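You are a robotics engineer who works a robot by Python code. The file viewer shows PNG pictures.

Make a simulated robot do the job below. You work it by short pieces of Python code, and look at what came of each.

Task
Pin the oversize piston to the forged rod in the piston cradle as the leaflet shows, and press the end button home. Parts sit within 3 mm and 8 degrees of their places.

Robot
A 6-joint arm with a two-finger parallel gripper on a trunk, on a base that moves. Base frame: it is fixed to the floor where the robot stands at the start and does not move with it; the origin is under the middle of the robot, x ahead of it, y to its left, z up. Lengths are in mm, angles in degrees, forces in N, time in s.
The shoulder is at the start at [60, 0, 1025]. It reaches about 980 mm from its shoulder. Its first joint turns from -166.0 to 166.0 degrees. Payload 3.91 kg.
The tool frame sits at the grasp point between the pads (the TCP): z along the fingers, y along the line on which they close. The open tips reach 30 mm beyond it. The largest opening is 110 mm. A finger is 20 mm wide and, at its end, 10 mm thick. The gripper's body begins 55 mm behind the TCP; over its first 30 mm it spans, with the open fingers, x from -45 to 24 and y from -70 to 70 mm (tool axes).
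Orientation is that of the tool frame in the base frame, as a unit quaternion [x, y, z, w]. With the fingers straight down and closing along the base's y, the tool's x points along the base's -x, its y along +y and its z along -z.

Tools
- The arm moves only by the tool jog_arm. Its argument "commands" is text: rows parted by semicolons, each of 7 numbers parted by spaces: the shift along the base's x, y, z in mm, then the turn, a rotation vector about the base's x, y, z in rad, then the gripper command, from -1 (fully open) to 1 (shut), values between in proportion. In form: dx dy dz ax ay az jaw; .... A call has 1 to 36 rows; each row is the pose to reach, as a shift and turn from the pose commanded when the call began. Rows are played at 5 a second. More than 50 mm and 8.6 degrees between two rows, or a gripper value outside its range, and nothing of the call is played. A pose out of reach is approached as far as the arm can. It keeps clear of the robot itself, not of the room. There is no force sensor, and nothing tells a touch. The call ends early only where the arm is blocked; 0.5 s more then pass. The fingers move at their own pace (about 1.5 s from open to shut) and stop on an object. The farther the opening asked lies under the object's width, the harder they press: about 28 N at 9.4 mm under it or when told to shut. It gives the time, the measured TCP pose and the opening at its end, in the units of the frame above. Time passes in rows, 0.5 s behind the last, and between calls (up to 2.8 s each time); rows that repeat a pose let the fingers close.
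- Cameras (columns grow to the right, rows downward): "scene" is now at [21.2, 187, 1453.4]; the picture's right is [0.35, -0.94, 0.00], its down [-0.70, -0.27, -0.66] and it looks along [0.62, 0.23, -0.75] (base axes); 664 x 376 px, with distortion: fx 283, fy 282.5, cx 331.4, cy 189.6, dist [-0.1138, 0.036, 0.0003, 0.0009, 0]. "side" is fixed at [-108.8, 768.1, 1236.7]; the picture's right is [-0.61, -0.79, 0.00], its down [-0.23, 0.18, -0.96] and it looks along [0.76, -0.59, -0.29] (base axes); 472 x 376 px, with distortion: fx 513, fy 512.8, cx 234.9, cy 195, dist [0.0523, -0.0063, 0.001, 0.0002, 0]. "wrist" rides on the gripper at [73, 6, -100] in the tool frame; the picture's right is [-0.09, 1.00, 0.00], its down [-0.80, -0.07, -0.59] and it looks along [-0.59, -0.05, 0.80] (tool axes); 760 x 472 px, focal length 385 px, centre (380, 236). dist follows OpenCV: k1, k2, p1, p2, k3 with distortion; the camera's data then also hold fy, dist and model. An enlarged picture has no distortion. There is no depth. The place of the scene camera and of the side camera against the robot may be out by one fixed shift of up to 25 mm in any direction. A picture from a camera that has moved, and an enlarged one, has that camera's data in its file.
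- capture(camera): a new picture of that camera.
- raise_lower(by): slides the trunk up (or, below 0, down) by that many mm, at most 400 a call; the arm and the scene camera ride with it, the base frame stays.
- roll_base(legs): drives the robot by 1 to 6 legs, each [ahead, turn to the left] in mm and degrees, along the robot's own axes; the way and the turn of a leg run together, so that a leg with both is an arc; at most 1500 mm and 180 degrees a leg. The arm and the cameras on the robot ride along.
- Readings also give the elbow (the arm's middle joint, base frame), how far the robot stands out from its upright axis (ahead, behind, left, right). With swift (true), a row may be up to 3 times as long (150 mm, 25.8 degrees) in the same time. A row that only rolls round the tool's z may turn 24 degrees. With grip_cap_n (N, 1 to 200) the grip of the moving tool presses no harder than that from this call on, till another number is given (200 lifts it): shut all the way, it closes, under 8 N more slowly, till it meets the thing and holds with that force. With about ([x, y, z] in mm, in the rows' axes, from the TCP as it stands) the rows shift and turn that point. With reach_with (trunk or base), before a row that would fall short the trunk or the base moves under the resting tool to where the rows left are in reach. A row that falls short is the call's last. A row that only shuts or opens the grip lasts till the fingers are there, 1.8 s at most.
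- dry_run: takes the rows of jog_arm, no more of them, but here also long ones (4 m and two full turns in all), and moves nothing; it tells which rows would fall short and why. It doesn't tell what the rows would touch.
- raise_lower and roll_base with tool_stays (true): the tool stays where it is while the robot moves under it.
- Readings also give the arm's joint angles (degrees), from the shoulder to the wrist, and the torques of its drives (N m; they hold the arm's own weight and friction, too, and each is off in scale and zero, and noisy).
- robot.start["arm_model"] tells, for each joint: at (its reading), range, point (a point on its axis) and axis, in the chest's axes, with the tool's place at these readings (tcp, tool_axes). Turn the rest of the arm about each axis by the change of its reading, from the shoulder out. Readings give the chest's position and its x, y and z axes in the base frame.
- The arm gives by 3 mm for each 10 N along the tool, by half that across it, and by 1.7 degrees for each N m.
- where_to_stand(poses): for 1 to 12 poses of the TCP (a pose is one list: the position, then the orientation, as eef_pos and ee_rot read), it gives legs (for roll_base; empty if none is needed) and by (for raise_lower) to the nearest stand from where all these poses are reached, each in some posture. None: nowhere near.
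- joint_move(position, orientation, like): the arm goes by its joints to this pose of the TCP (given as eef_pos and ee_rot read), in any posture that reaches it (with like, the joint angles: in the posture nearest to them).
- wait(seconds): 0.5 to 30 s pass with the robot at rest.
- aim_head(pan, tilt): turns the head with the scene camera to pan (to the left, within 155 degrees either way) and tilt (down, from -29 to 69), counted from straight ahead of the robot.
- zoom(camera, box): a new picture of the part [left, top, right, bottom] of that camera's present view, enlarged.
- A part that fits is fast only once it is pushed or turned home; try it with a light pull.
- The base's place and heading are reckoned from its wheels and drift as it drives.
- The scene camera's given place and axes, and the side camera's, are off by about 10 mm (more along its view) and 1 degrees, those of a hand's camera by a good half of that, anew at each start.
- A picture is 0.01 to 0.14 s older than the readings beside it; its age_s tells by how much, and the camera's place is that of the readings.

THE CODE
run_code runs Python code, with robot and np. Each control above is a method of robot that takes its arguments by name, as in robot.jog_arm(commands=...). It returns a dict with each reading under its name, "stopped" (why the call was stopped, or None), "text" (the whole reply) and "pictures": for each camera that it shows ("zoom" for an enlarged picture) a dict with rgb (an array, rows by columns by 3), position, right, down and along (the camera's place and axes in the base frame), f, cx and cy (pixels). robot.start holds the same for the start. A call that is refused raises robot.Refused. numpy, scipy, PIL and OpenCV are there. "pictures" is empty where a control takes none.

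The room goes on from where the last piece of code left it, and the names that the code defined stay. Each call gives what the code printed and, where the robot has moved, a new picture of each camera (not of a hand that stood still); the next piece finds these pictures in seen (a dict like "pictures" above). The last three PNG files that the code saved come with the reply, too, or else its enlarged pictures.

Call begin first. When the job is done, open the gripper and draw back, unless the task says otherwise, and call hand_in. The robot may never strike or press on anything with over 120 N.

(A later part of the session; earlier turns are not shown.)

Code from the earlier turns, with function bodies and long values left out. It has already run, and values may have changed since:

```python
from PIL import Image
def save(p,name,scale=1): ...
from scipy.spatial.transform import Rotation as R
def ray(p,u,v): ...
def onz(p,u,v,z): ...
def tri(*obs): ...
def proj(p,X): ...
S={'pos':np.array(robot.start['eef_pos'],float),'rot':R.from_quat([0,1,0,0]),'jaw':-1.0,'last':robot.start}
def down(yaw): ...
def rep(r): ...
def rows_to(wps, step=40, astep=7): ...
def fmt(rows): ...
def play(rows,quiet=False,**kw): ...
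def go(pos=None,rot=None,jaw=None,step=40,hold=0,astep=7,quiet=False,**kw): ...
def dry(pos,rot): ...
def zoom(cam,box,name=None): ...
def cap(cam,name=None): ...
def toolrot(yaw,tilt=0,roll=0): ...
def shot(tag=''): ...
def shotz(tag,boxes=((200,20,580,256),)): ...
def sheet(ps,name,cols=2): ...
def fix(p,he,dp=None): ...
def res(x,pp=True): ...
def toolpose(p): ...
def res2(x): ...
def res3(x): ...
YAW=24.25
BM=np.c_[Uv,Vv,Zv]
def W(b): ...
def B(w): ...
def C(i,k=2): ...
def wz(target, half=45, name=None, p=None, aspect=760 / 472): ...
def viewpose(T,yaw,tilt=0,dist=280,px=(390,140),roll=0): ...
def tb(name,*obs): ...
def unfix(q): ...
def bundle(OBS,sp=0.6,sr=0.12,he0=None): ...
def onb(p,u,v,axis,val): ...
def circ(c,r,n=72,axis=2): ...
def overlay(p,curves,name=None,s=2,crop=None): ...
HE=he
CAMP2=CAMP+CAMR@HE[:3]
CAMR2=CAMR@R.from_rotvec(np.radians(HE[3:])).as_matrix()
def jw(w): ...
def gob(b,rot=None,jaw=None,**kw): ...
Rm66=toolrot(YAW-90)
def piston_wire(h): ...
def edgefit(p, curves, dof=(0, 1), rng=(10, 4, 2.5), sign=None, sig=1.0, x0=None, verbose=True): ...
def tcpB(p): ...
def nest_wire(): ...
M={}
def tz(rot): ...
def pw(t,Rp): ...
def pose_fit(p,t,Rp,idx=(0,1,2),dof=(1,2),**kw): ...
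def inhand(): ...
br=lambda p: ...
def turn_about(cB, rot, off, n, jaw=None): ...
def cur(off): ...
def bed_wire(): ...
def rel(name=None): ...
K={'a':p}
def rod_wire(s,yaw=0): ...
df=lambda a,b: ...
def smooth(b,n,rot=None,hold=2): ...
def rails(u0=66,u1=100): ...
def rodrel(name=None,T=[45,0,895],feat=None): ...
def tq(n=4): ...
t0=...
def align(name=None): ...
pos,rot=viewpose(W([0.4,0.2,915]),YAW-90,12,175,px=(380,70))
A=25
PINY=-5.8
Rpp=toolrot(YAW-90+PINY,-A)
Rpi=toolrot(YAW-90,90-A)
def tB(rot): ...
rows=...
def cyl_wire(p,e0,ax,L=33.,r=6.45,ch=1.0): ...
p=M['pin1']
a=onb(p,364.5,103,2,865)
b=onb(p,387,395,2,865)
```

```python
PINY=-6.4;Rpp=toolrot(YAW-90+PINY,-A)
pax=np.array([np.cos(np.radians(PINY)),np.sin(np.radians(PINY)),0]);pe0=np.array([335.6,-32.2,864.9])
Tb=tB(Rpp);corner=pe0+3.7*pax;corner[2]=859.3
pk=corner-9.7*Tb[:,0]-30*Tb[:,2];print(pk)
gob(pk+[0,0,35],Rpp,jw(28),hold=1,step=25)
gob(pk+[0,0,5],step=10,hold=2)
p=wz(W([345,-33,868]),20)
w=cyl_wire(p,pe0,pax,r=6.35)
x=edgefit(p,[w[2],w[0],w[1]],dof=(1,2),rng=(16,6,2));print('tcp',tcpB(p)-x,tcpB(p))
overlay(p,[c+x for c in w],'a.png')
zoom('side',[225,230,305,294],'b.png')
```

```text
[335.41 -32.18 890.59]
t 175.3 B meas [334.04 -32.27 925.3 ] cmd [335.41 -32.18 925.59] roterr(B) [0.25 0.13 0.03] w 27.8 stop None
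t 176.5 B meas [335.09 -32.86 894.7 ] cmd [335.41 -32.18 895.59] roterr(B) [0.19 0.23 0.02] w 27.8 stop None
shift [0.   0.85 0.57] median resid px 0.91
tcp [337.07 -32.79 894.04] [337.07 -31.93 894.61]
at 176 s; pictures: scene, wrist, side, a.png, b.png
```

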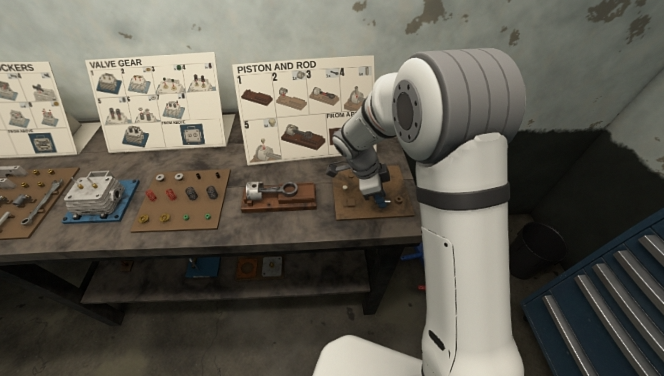

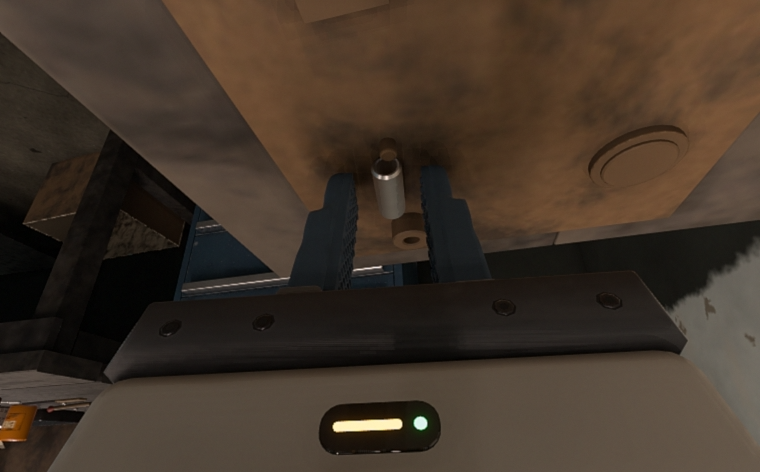

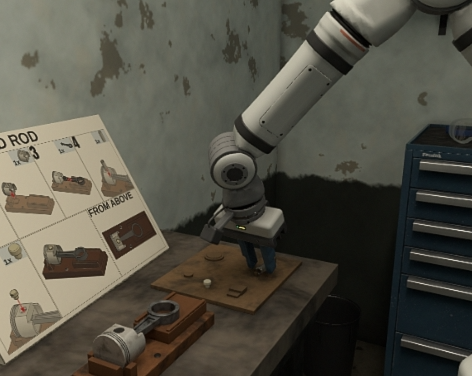

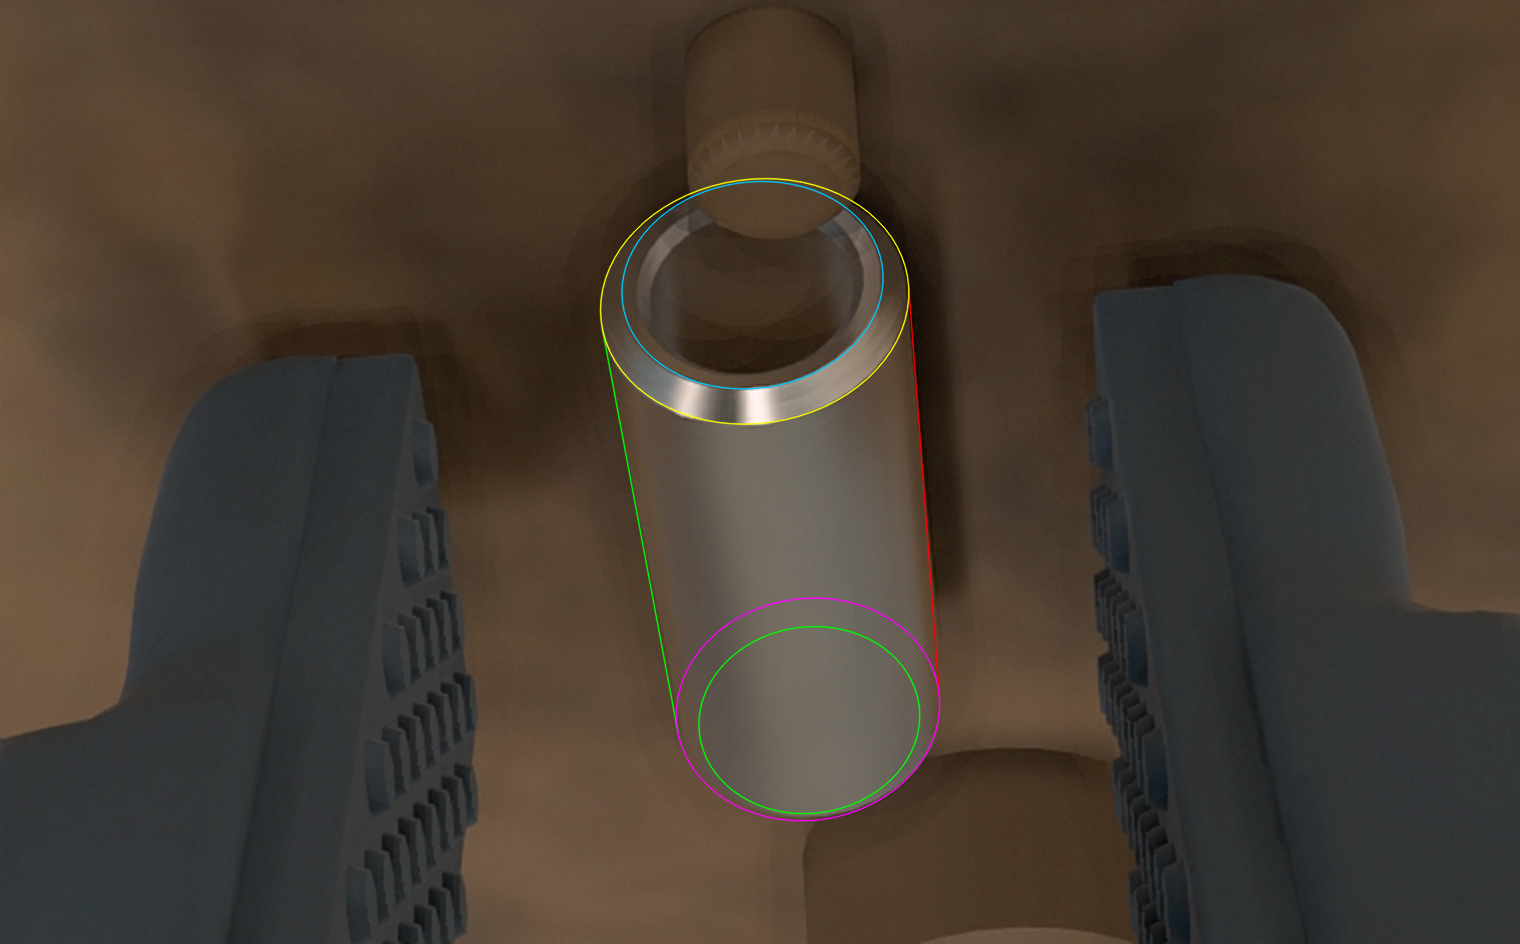

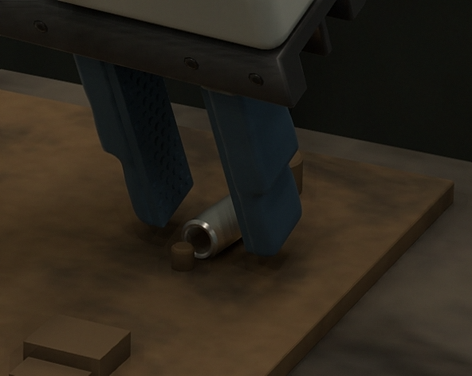

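```python
pk2=pk+[0,0.3,0]
for dz in (3.2,2,1,0,-1,-2):
    r=gob(pk2+[0,0,dz],hold=2,quiet=True);t=tq(3);print(dz,t,B(r['eef_pos']))
    if dz==3.2:t0=t
    if t[1]-t0[1]>0.6: break
zoom('side',[225,230,305,294],'b.png')
```

```text
3.2 [ -0.01 -19.34   1.07  -7.95  -0.24   0.2   -0.05] [335.54 -32.84 892.9 ]
2 [ -0.02 -19.32   1.01  -7.88  -0.23   0.21  -0.04] [335.14 -32.99 893.2 ]
1 [ -0.08 -19.31   1.03  -7.93  -0.22   0.21  -0.04] [335.13 -32.77 892.9 ]
0 [ -0.06 -19.35   1.09  -7.9   -0.23   0.2   -0.04] [336.14 -32.23 891.1 ]
-1 [ -0.18 -18.62   0.99  -7.39  -0.12   0.17  -0.04] [336.54 -33.29 888.8 ]
at 184 s; pictures: scene, wrist, side, b.png
```

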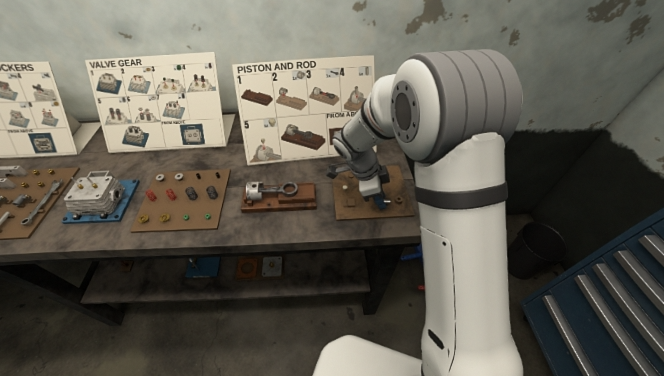

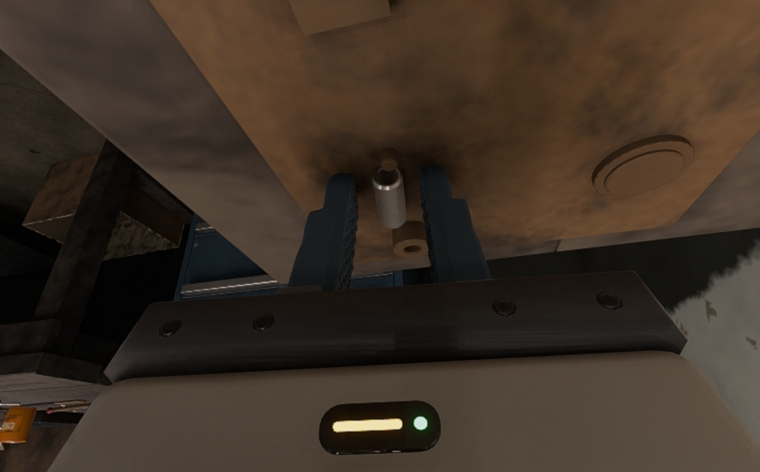

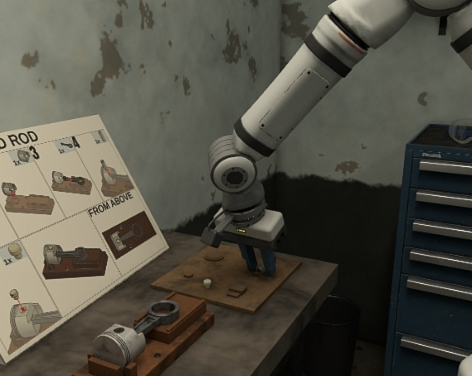

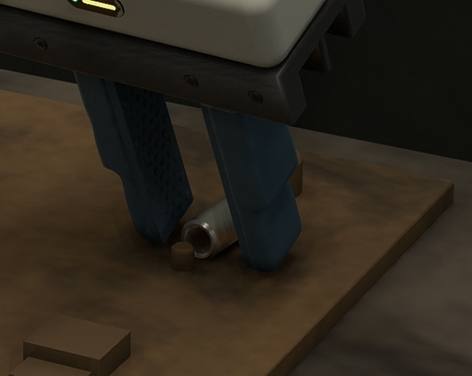

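```python
gob(pk2+[0,0,2],hold=1,quiet=True);gob(pk2+[0,0,0],hold=2,quiet=True);print(tq(2))
go(jaw=jw(19),hold=2,quiet=True);go(jaw=jw(14),hold=2,quiet=True);go(jaw=jw(10),hold=2,quiet=True)
gob(B(S['pos']),jaw=1,hold=4)
BOXH=[325,150,452,229]
h0=inhand();pp0=fix(h0,HE)
gob(pk2+[0,0,3],step=1.5,hold=3)
h1=inhand()
r=robot.wait(seconds=3);print(r['grip_width'])
h2=inhand()
sheet([br(h0),br(h2),df(h0,h1),df(h1,h2)],'a.png')
zoom('side',[225,230,305,294],'b.png')
```

```text
[ -0.07 -19.38   1.02  -7.87  -0.21   0.21  -0.05]
t 190.9 B meas [336.3  -32.85 890.4 ] cmd [335.41 -31.88 890.59] roterr(B) [0.15 0.07 0.01] w 11.7 stop None
t 192.0 B meas [336.39 -30.7  892.5 ] cmd [335.41 -31.88 893.59] roterr(B) [0.15 0.07 0.01] w 11.7 stop None
11.7
at 195 s; pictures: scene, wrist, side, a.png, b.png
```

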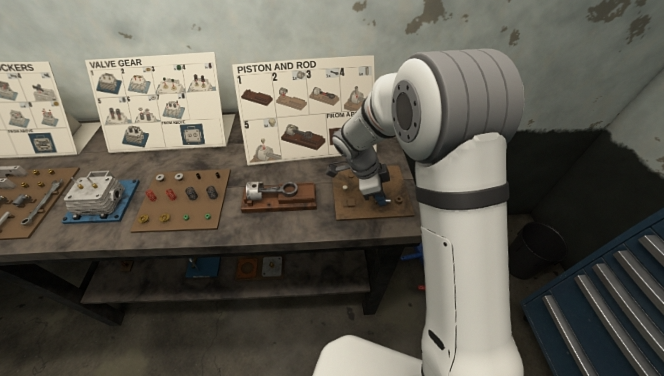

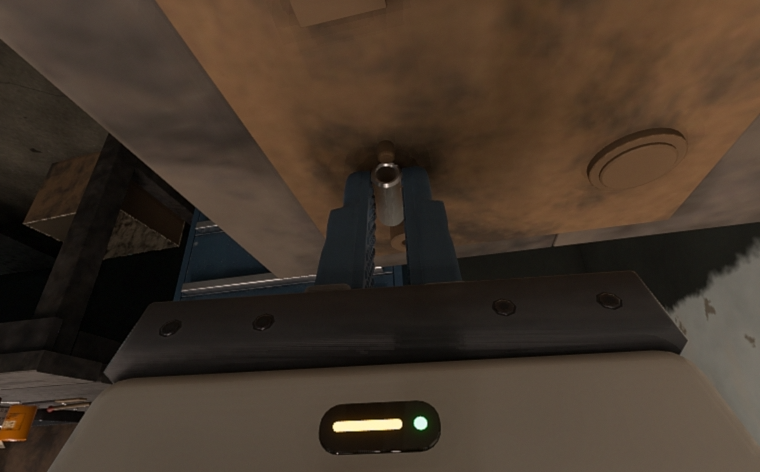

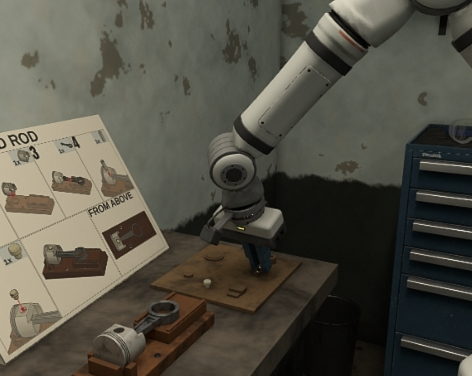

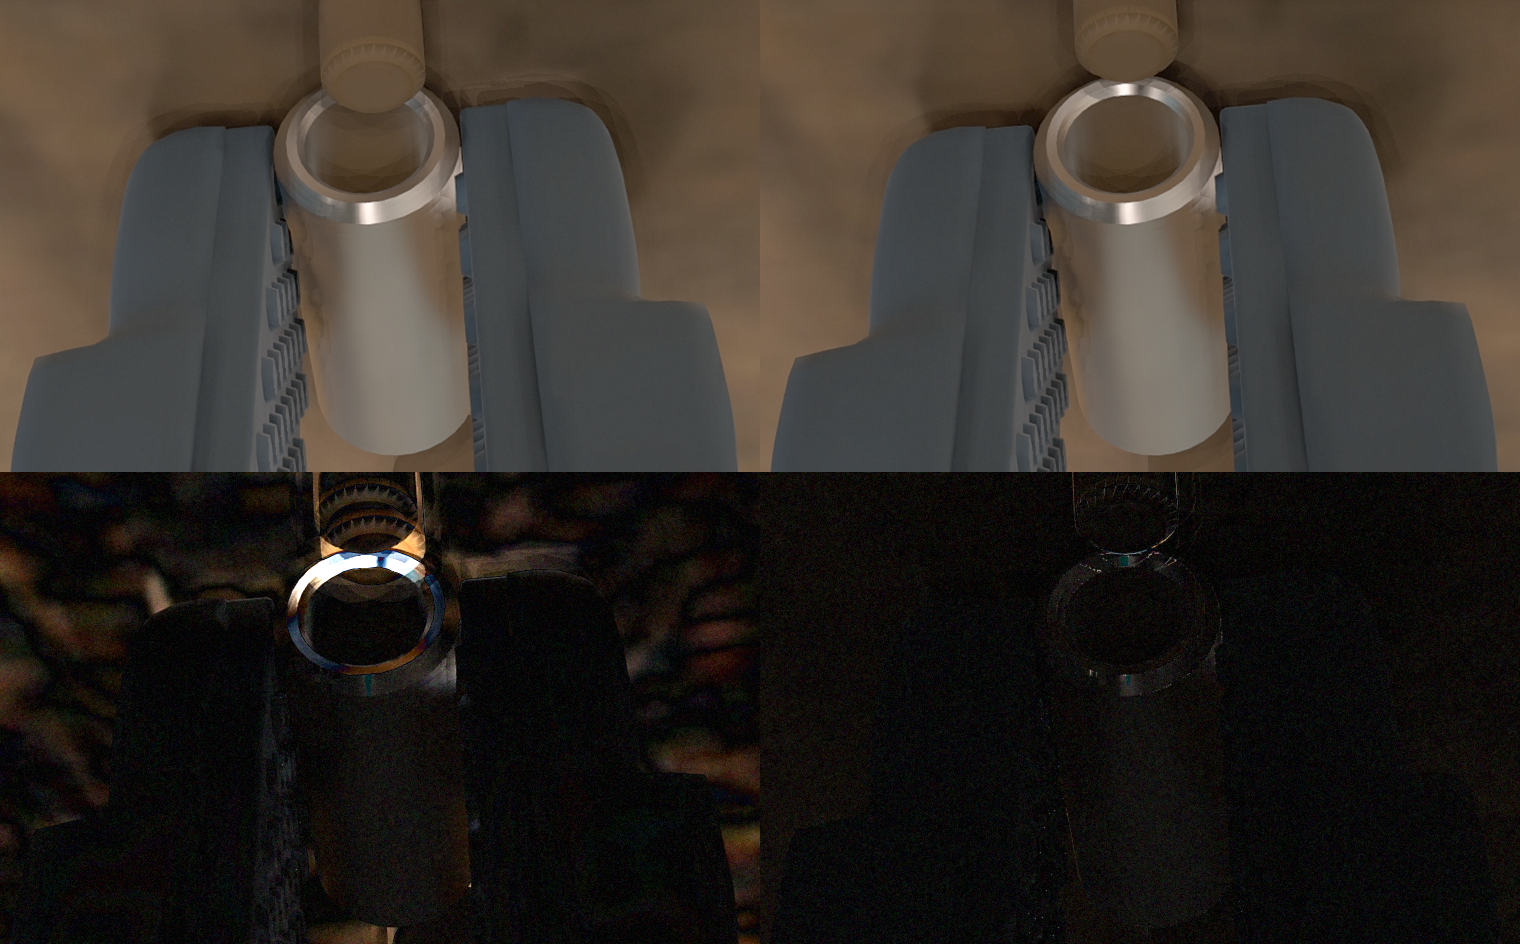

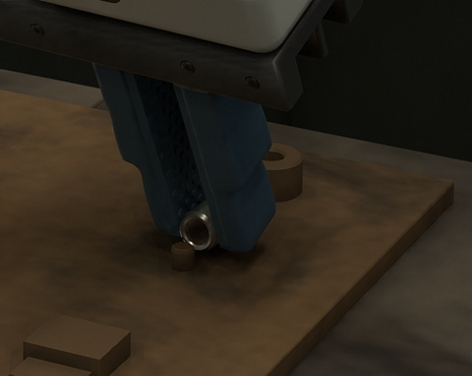

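```python
def vcam(p,pos=None,rot=None):
    pos=S['pos'] if pos is None else pos;rot=S['rot'] if rot is None else rot
    Mx=rot.as_matrix()@CAMR2;q=dict(p);q.update(position=pos+rot.apply(CAMP2),right=Mx[:,0],down=Mx[:,1],along=Mx[:,2]);return q
v=vcam(h2,W(pk),Rpp)
e0=pe0.copy();e0[2]=859.3+5.85
w=cyl_wire(v,e0,pax,r=6.35)
x=edgefit(v,[w[2],w[3][36:] if False else w[3]],dof=(0,1),rng=(16,6,2))
overlay(v,[c+x for c in w],'a.png')
pin_e0=Tb.T@(e0+x-pk);pin_ax=Tb.T@pax;print(pin_e0,pin_ax)
pin_c=pin_e0+16.5*pin_ax;pin_e1=pin_e0+33*pin_ax
c=cur(pin_c);print(c)
turn_about([c[0],c[1],890],Rpp,pin_c,5)
turn_about([335,0,895],toolrot(YAW-90,20),pin_c,14)
h3=inhand()
if S['last']['grip_width']>11: turn_about([320,15,925],Rpi,pin_c,14)
h4=inhand();print(S['last']['joint angles'])
sheet([br(h3),br(h4),df(h2,h3),df(h2,h4)],'b.png');zoom('side',[190,205,310,300],'c.png')
```

```text
shift [-1.38  0.24  0.  ] median resid px 0.45
[11.85  0.09 22.54] [-0.91 -0.    0.42]
[350.61 -33.5  868.15]
t 196.5 pos [522.8, 210.6, 915.0] cmd [523.32 210.01 915.44] rot err [ 0.13 -0.1   0.01] w 11.7 stopped None
t 199.8 pos [554.3, 216.3, 923.2] cmd [555.09 216.9  923.8 ] rot err [ 0.12 -0.19  0.01] w 11.7 stopped None
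t 203.1 pos [570.2, 219.7, 939.5] cmd [570.11 220.09 940.29] rot err [ 0.03 -0.1   0.07] w 11.7 stopped None
[-4.9, 45.9, 0.0, 92.1, 59.4, 83.6, 39.3]
at 203 s; pictures: scene, wrist, side, a.png, b.png, c.png
```

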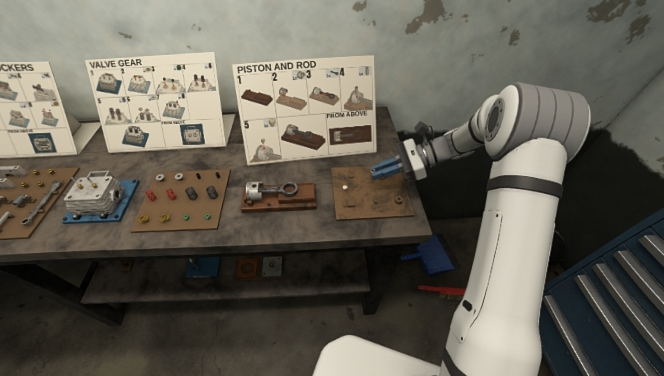

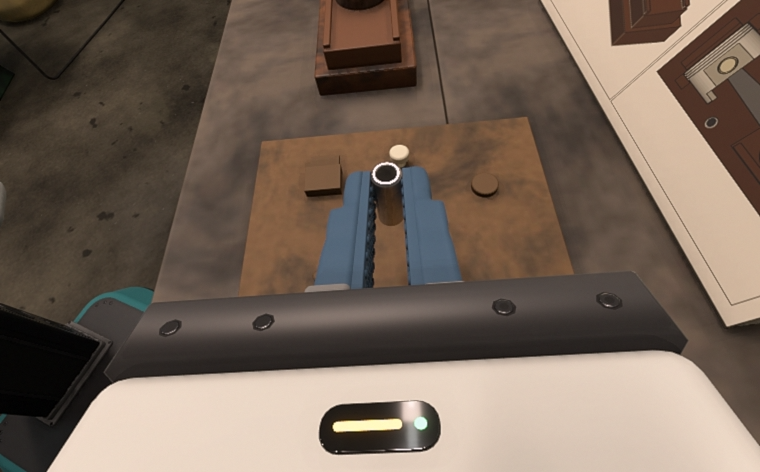

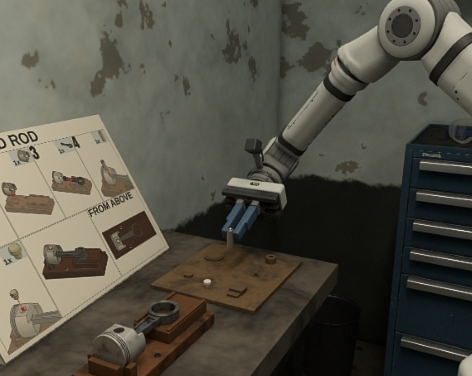

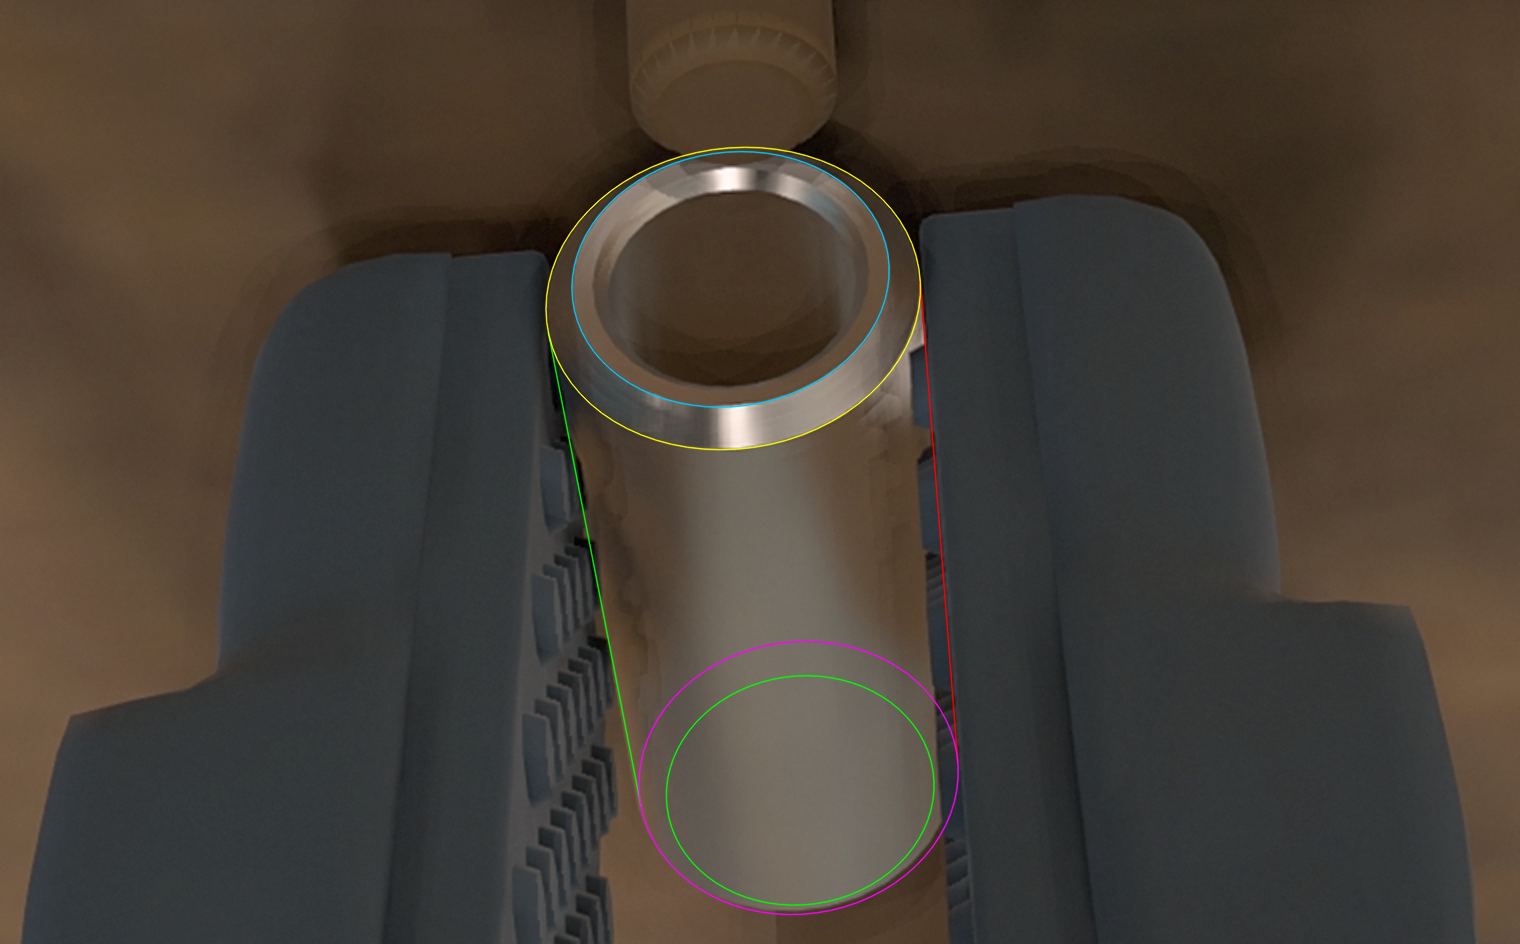

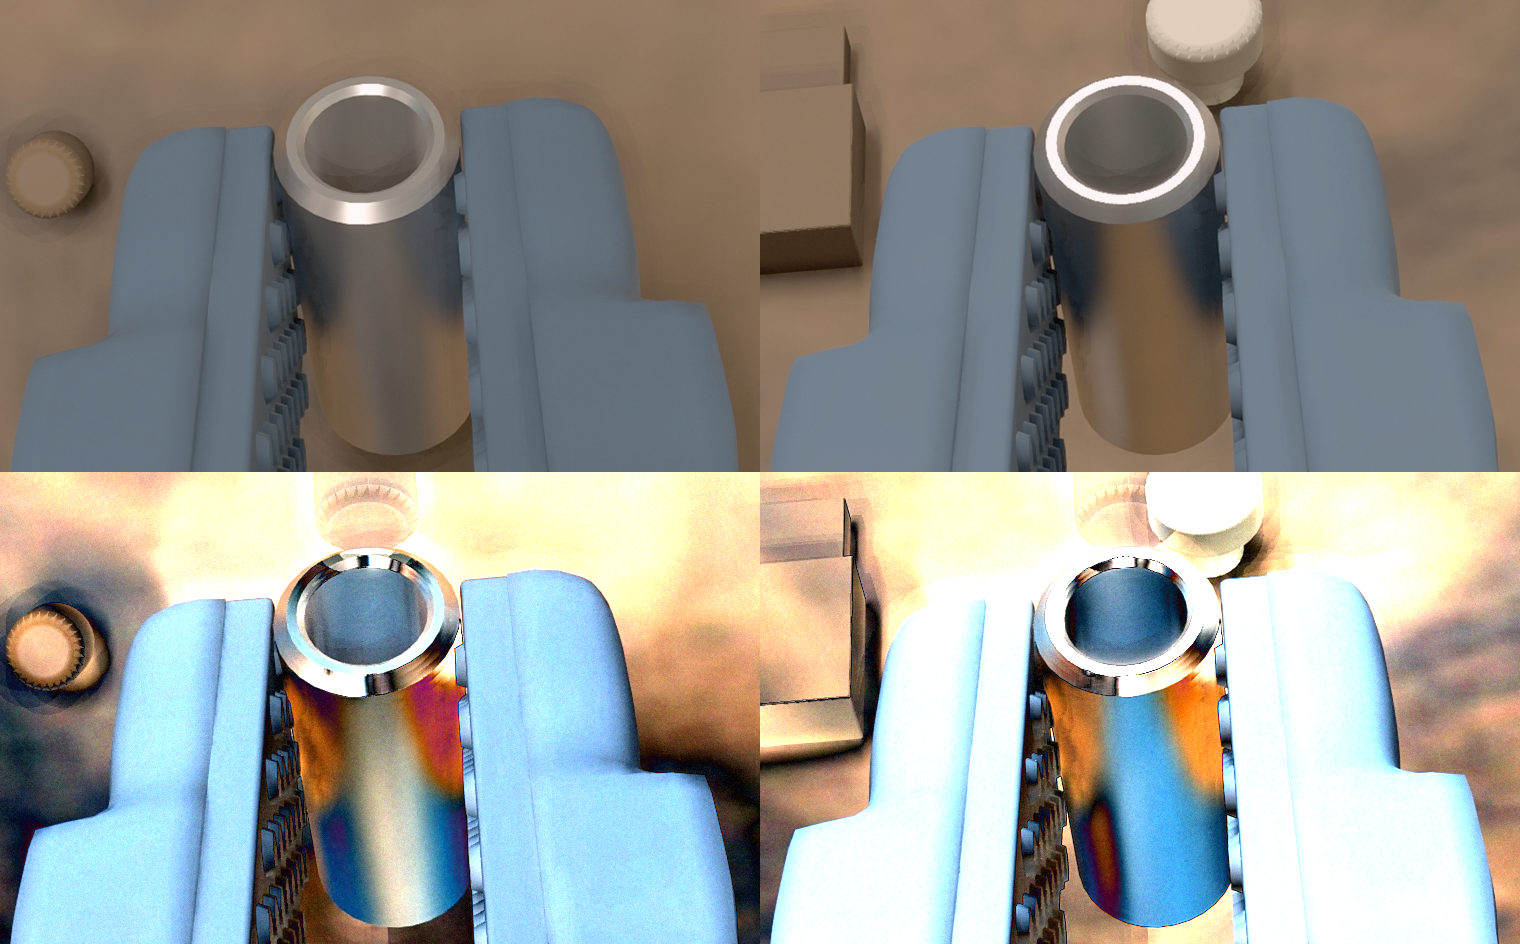

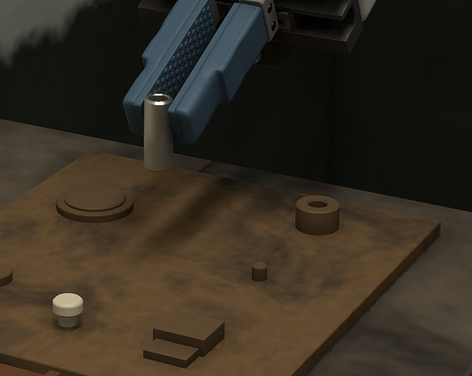

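```python
def ok(): return S['last']['grip_width']>11
turn_about([280,5,935],Rpi,pin_e1,6)
if ok(): turn_about([140,0,935],Rpi,pin_e1,11)
if ok(): turn_about([0.5,0,935],Rpi,pin_e1,11)
if ok(): turn_about([0.5,0,927.5],Rpi,pin_e1,2)
print(S['last']['joint angles'])
BORE=np.array([0.5,0.0,915.6])
def pinrel(name=None,box=[305,150,483,260]):
    z=zoom('wrist',box);v=vcam(z)
    w=pw(BORE-[0,0,20.7],R.identity())
    fl=w[1]
    x=edgefit(v,[fl[[1,2]],circ(BORE,6.58)[np.r_[58:72,0:15]]],rng=(20,6,2))
    pe=cur(pin_e1);print('pin bottom minus bore',pe-BORE-x)
    if name: overlay(v,[circ(BORE+x,6.58),fl+x]+cyl_wire(v,cur(pin_e0),[0,0,-1],r=6.35),name)
    return pe-BORE-x,v
e,v=pinrel('a.png')
zoom('side',[85,285,180,361],'b.png')
```

```text
t 204.8 pos [545.8, 252.8, 968.7] cmd [544.56 252.45 966.79] rot err [ 0.07 -0.05  0.02] w 11.7 stopped None
t 207.5 pos [481.6, 376.7, 967.0] cmd [482.5  378.04 966.79] rot err [-0.02 -0.07 -0.01] w 11.7 stopped None
t 210.3 pos [425.5, 504.7, 967.3] cmd [425.2  505.23 966.79] rot err [ 0.07 -0.05  0.02] w 11.7 stopped None
t 211.2 pos [424.9, 505.2, 960.7] cmd [425.2  505.23 959.29] rot err [-0.02 -0.18  0.04] w 11.7 stopped None
[-37.3, 40.3, 0.0, 99.7, 82.5, 63.0, 44.6]
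shift [-0.39 -0.31  0.  ] median resid px 0.26
pin bottom minus bore [ 0.39  0.31 11.9 ]
at 211 s; pictures: scene, wrist, side, a.png, b.png
```

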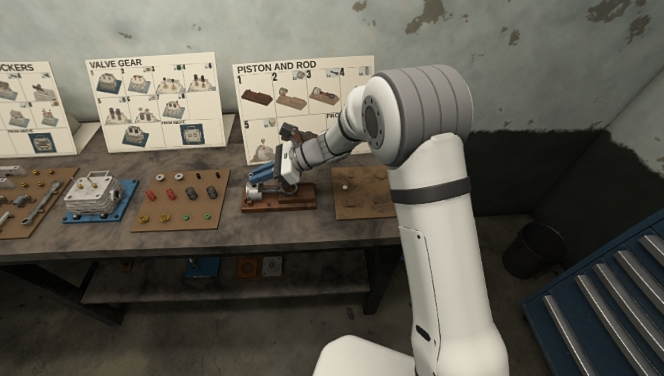

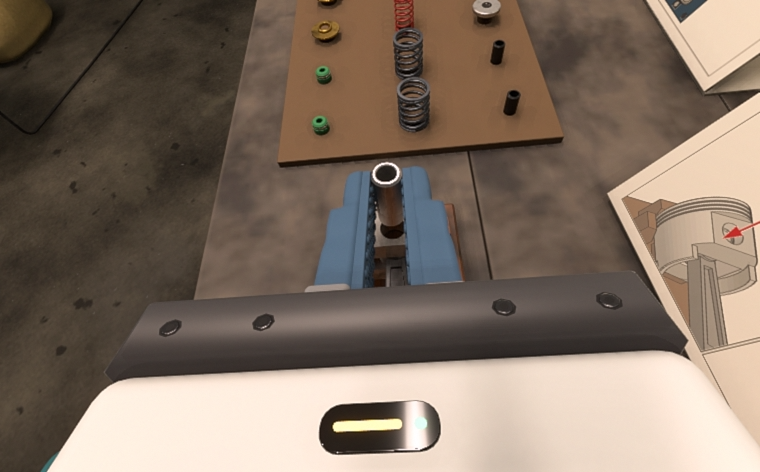

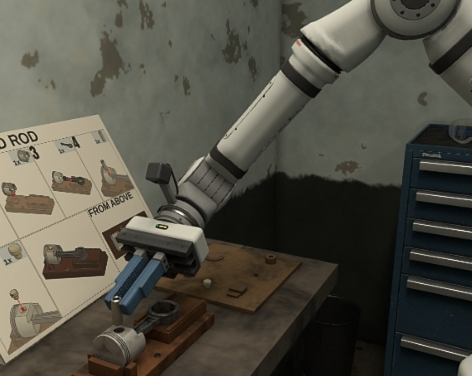

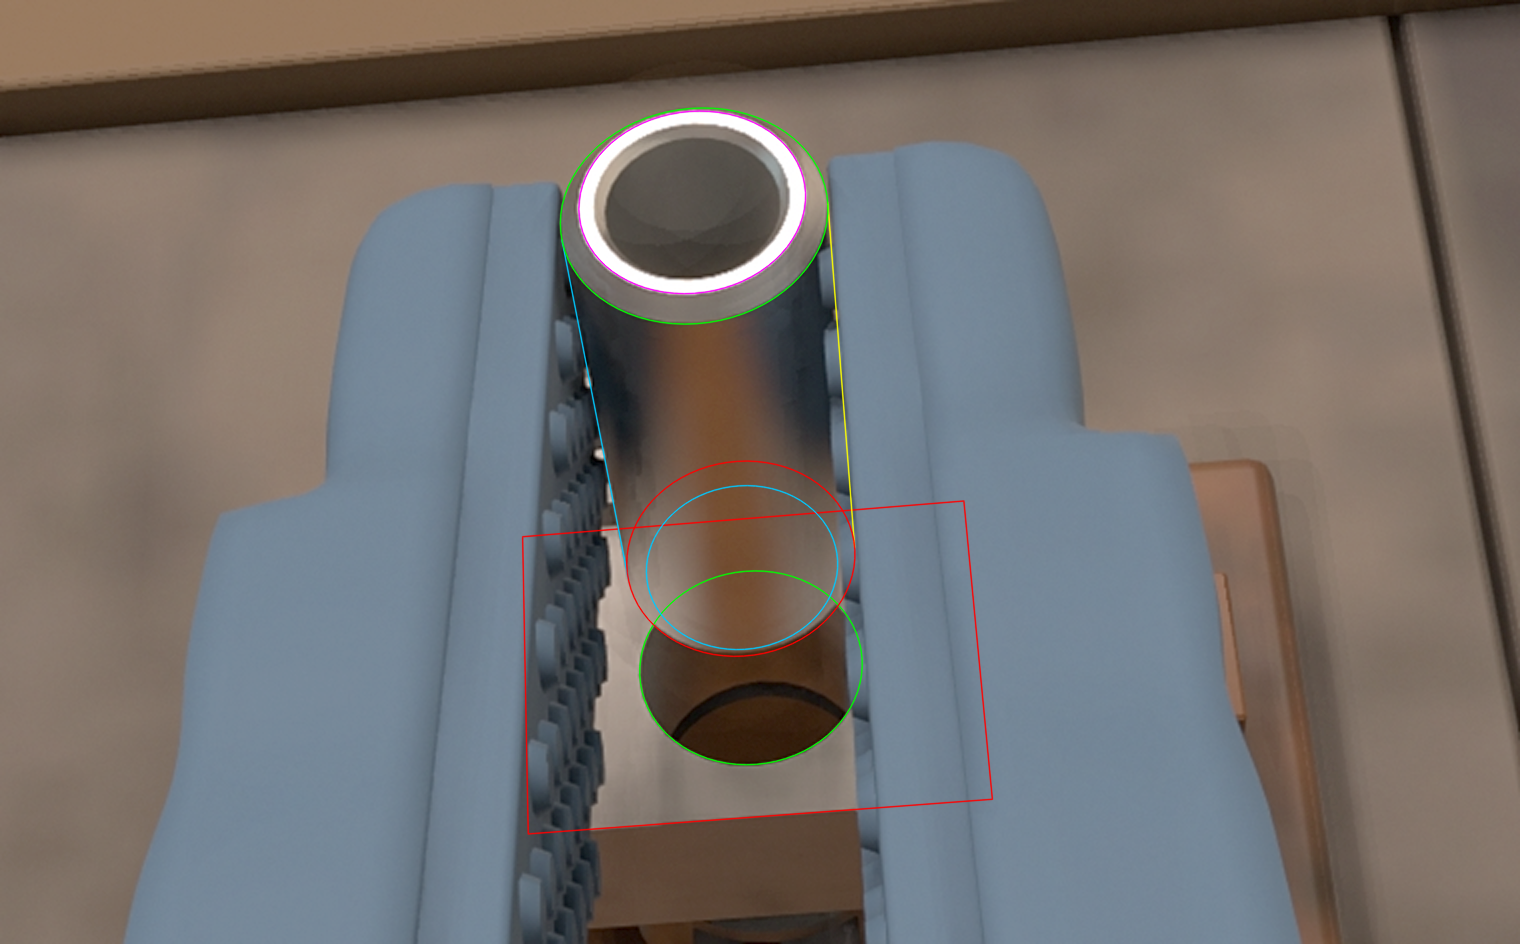

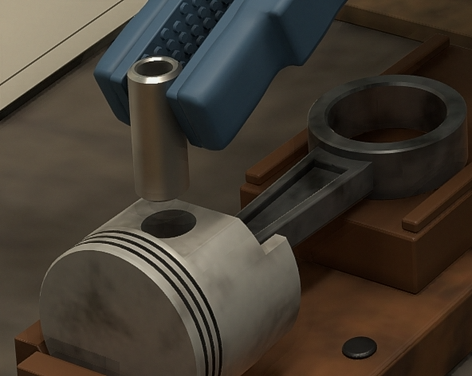

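```python
def goto_pt(off,b,hold=2,step=10,rot=None):
    rot=S['rot'] if rot is None else rot
    return go(W(b)-rot.apply(off),rot,hold=hold,step=step,quiet=True)
goto_pt(pin_e1,[0.15,-0.3,918.6])
e,v=pinrel('a.png')
def siderel(pe0B,name=None,L=33,r=6.35):
    s=zoom('side',[80,300,159,363])
    # shift the side camera so that the bore is seen where the model has it
    o,d=ray(s,*sb_guess);X=W(BORE);q=dict(s);q['position']=X-d*((X-o)@d)
    x=edgefit(q,[circ(BORE,6.58)[np.r_[30:66]]],rng=(10,4,2),verbose=True)
    return q,x
s=zoom('side',[80,300,159,363]);Image.fromarray(br(s)).resize((1416,1128),Image.BICUBIC).save('b.png')
```

```text
shift [-1.51 -0.07  0.  ] median resid px 0.27
pin bottom minus bore [ 1.16 -0.23  3.  ]
at 212 s; pictures: scene, wrist, side, a.png, b.png
```

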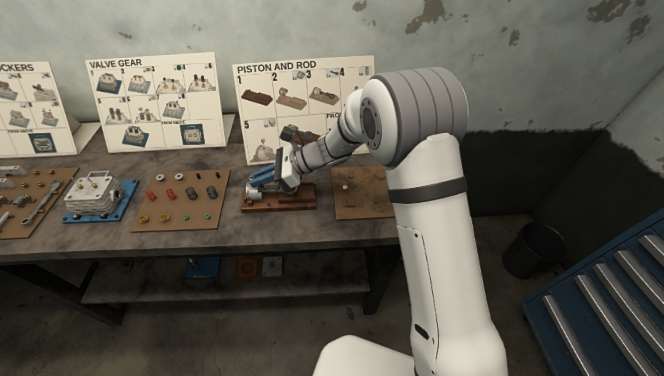

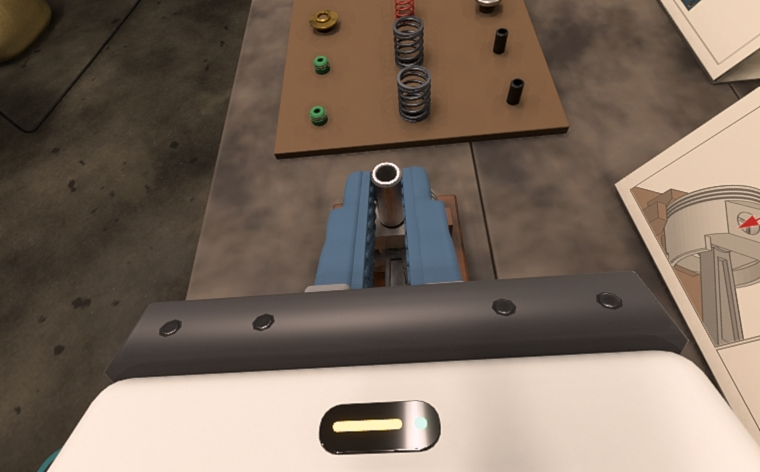

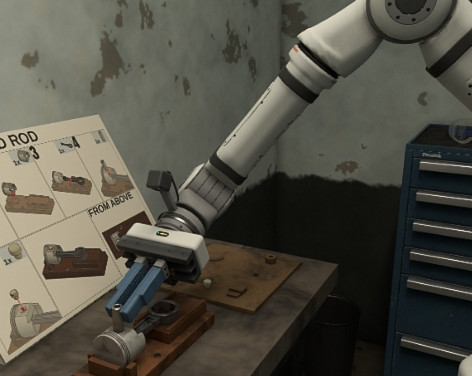

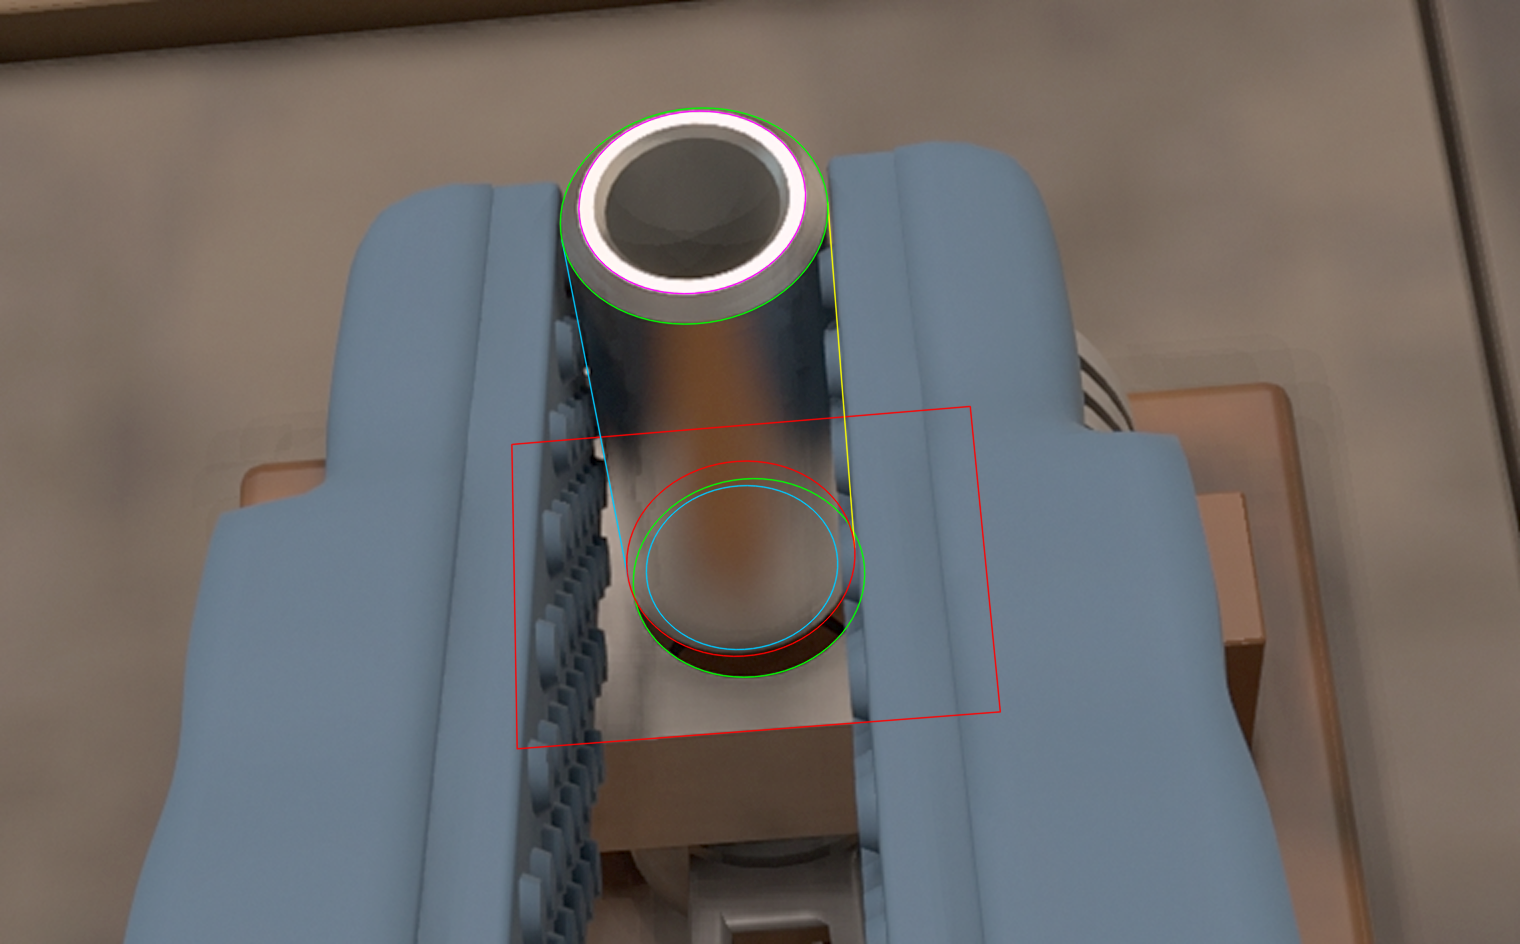

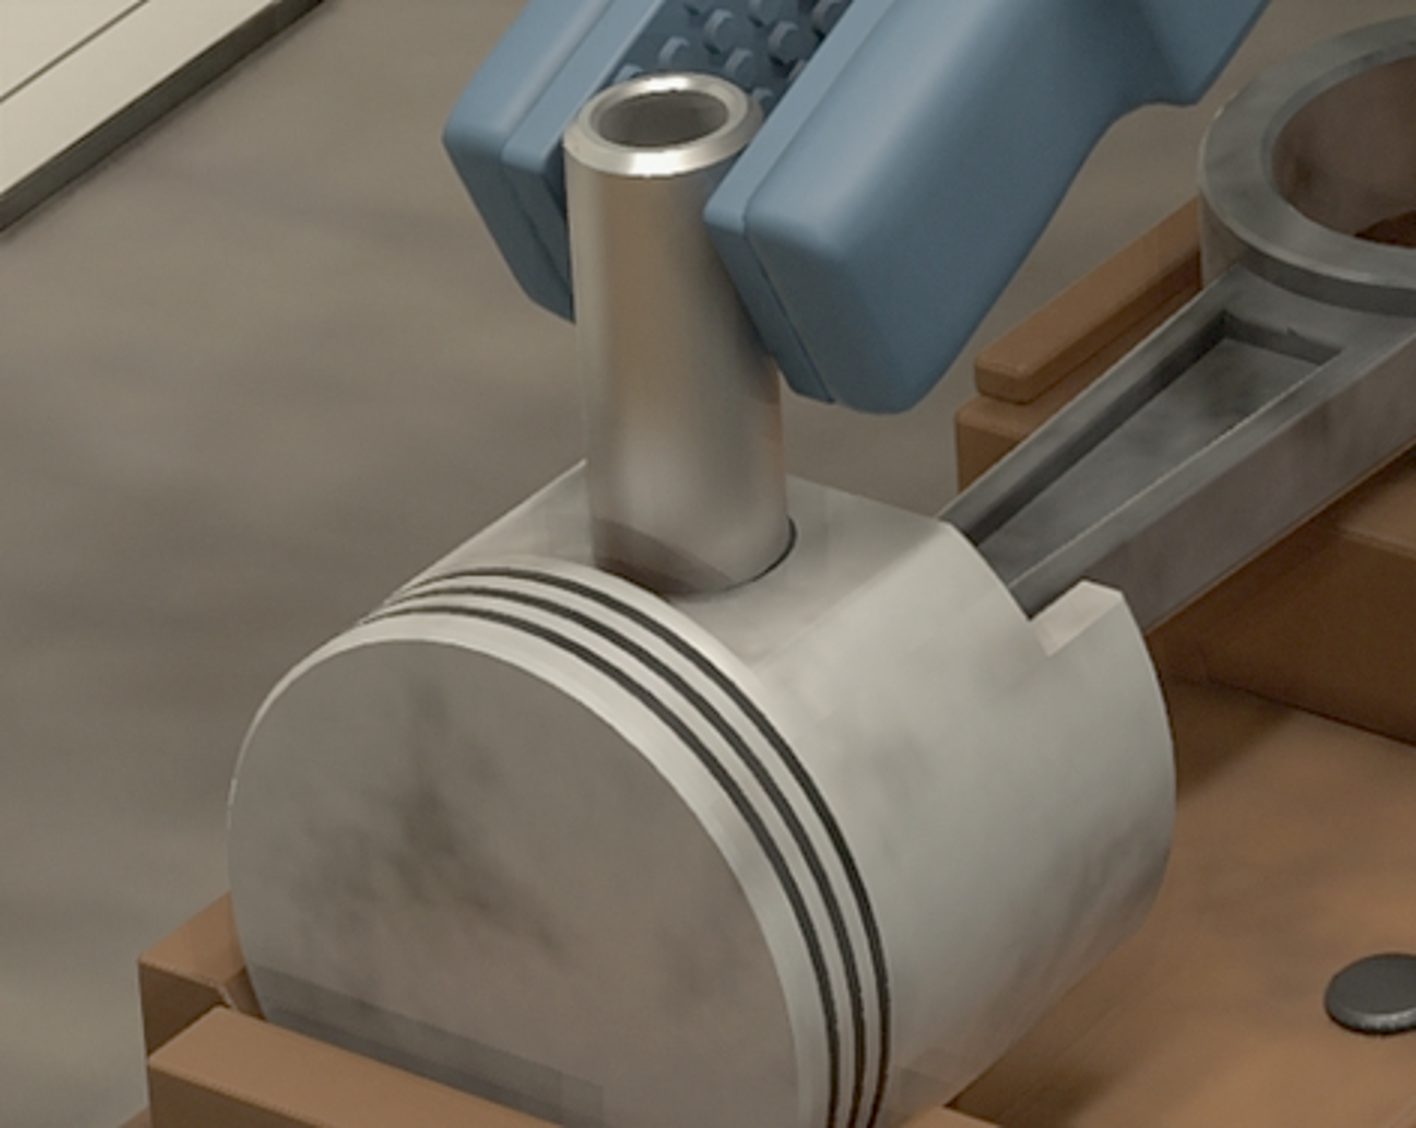

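```python
def shiftcam(p,d): q=dict(p);q['position']=p['position']-np.asarray(d)@BM.T;return q
SB=[80,300,159,363]
s=zoom('side',SB)
# register the side camera on the piston
o,d=ray(s,943/3,522/3);X=W(BORE+[10,-13.4,0]);s1=dict(s);s1['position']=X-d*((X-o)@d)
def pist_side():
    w=pw(BORE-[0,0,20.7],R.identity())
    return [w[2],np.array([[10,-13.4,0],[10,-5,0]])+BORE,np.array([[-6,13.4,0],[7,13.4,0]])+BORE,np.array([[-6,-13.4,0],[10,-13.4,0]])+BORE]
ps=pist_side()
x=edgefit(s1,[ps[0][2:40]]+ps[1:3],dof=(1,2),rng=(6,3,2));s1=shiftcam(s1,x);SPOS=s1['position'].copy()
print('side cam shift',SPOS-s['position'])
def side_pin(name=None,guess=None):
    s=zoom('side',SB);s['position']=SPOS
    top=cur(pin_e0)+[0,0,-2.5] if guess is None else guess
    w=cyl_wire(s,top,[0,0,-1],r=6.35)
    x=edgefit(s,[w[2],w[0],w[1]],dof=(0,2),rng=(6,3,1.5))
    if name: overlay(s,[c+x for c in w]+ps+[circ(BORE,6.58)],name,s=3)
    return s,top+x
s,top=side_pin('a.png');print('pin bottom from side (v assumed)',top-[0,0,33]-BORE)
def combine(s,top,v,e):
    o1=B(s['position']);d1=top-o1;d1/=np.linalg.norm(d1)
    d2=cur(pin_e1)-B(v['position']);d2/=np.linalg.norm(d2)
    a1=top-[0,0,33]-BORE
    t=np.linalg.lstsq(np.c_[d1,-d2],e-a1,rcond=None)[0];return a1+t[0]*d1,e+t[1]*d2
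print(combine(s,top,v,e))
```

```text
shift [0.   0.03 0.11] median resid px 0.53
side cam shift [  4.46 -15.37  17.5 ]
shift [ 0.11  0.   -0.68] median resid px 0.96
pin bottom from side (v assumed) [-0.24 -0.3  -0.18]
(array([-0.51, -0.54,  0.02]), array([-0.63, -0.35,  0.08]))
at 212 s; pictures: a.png
```

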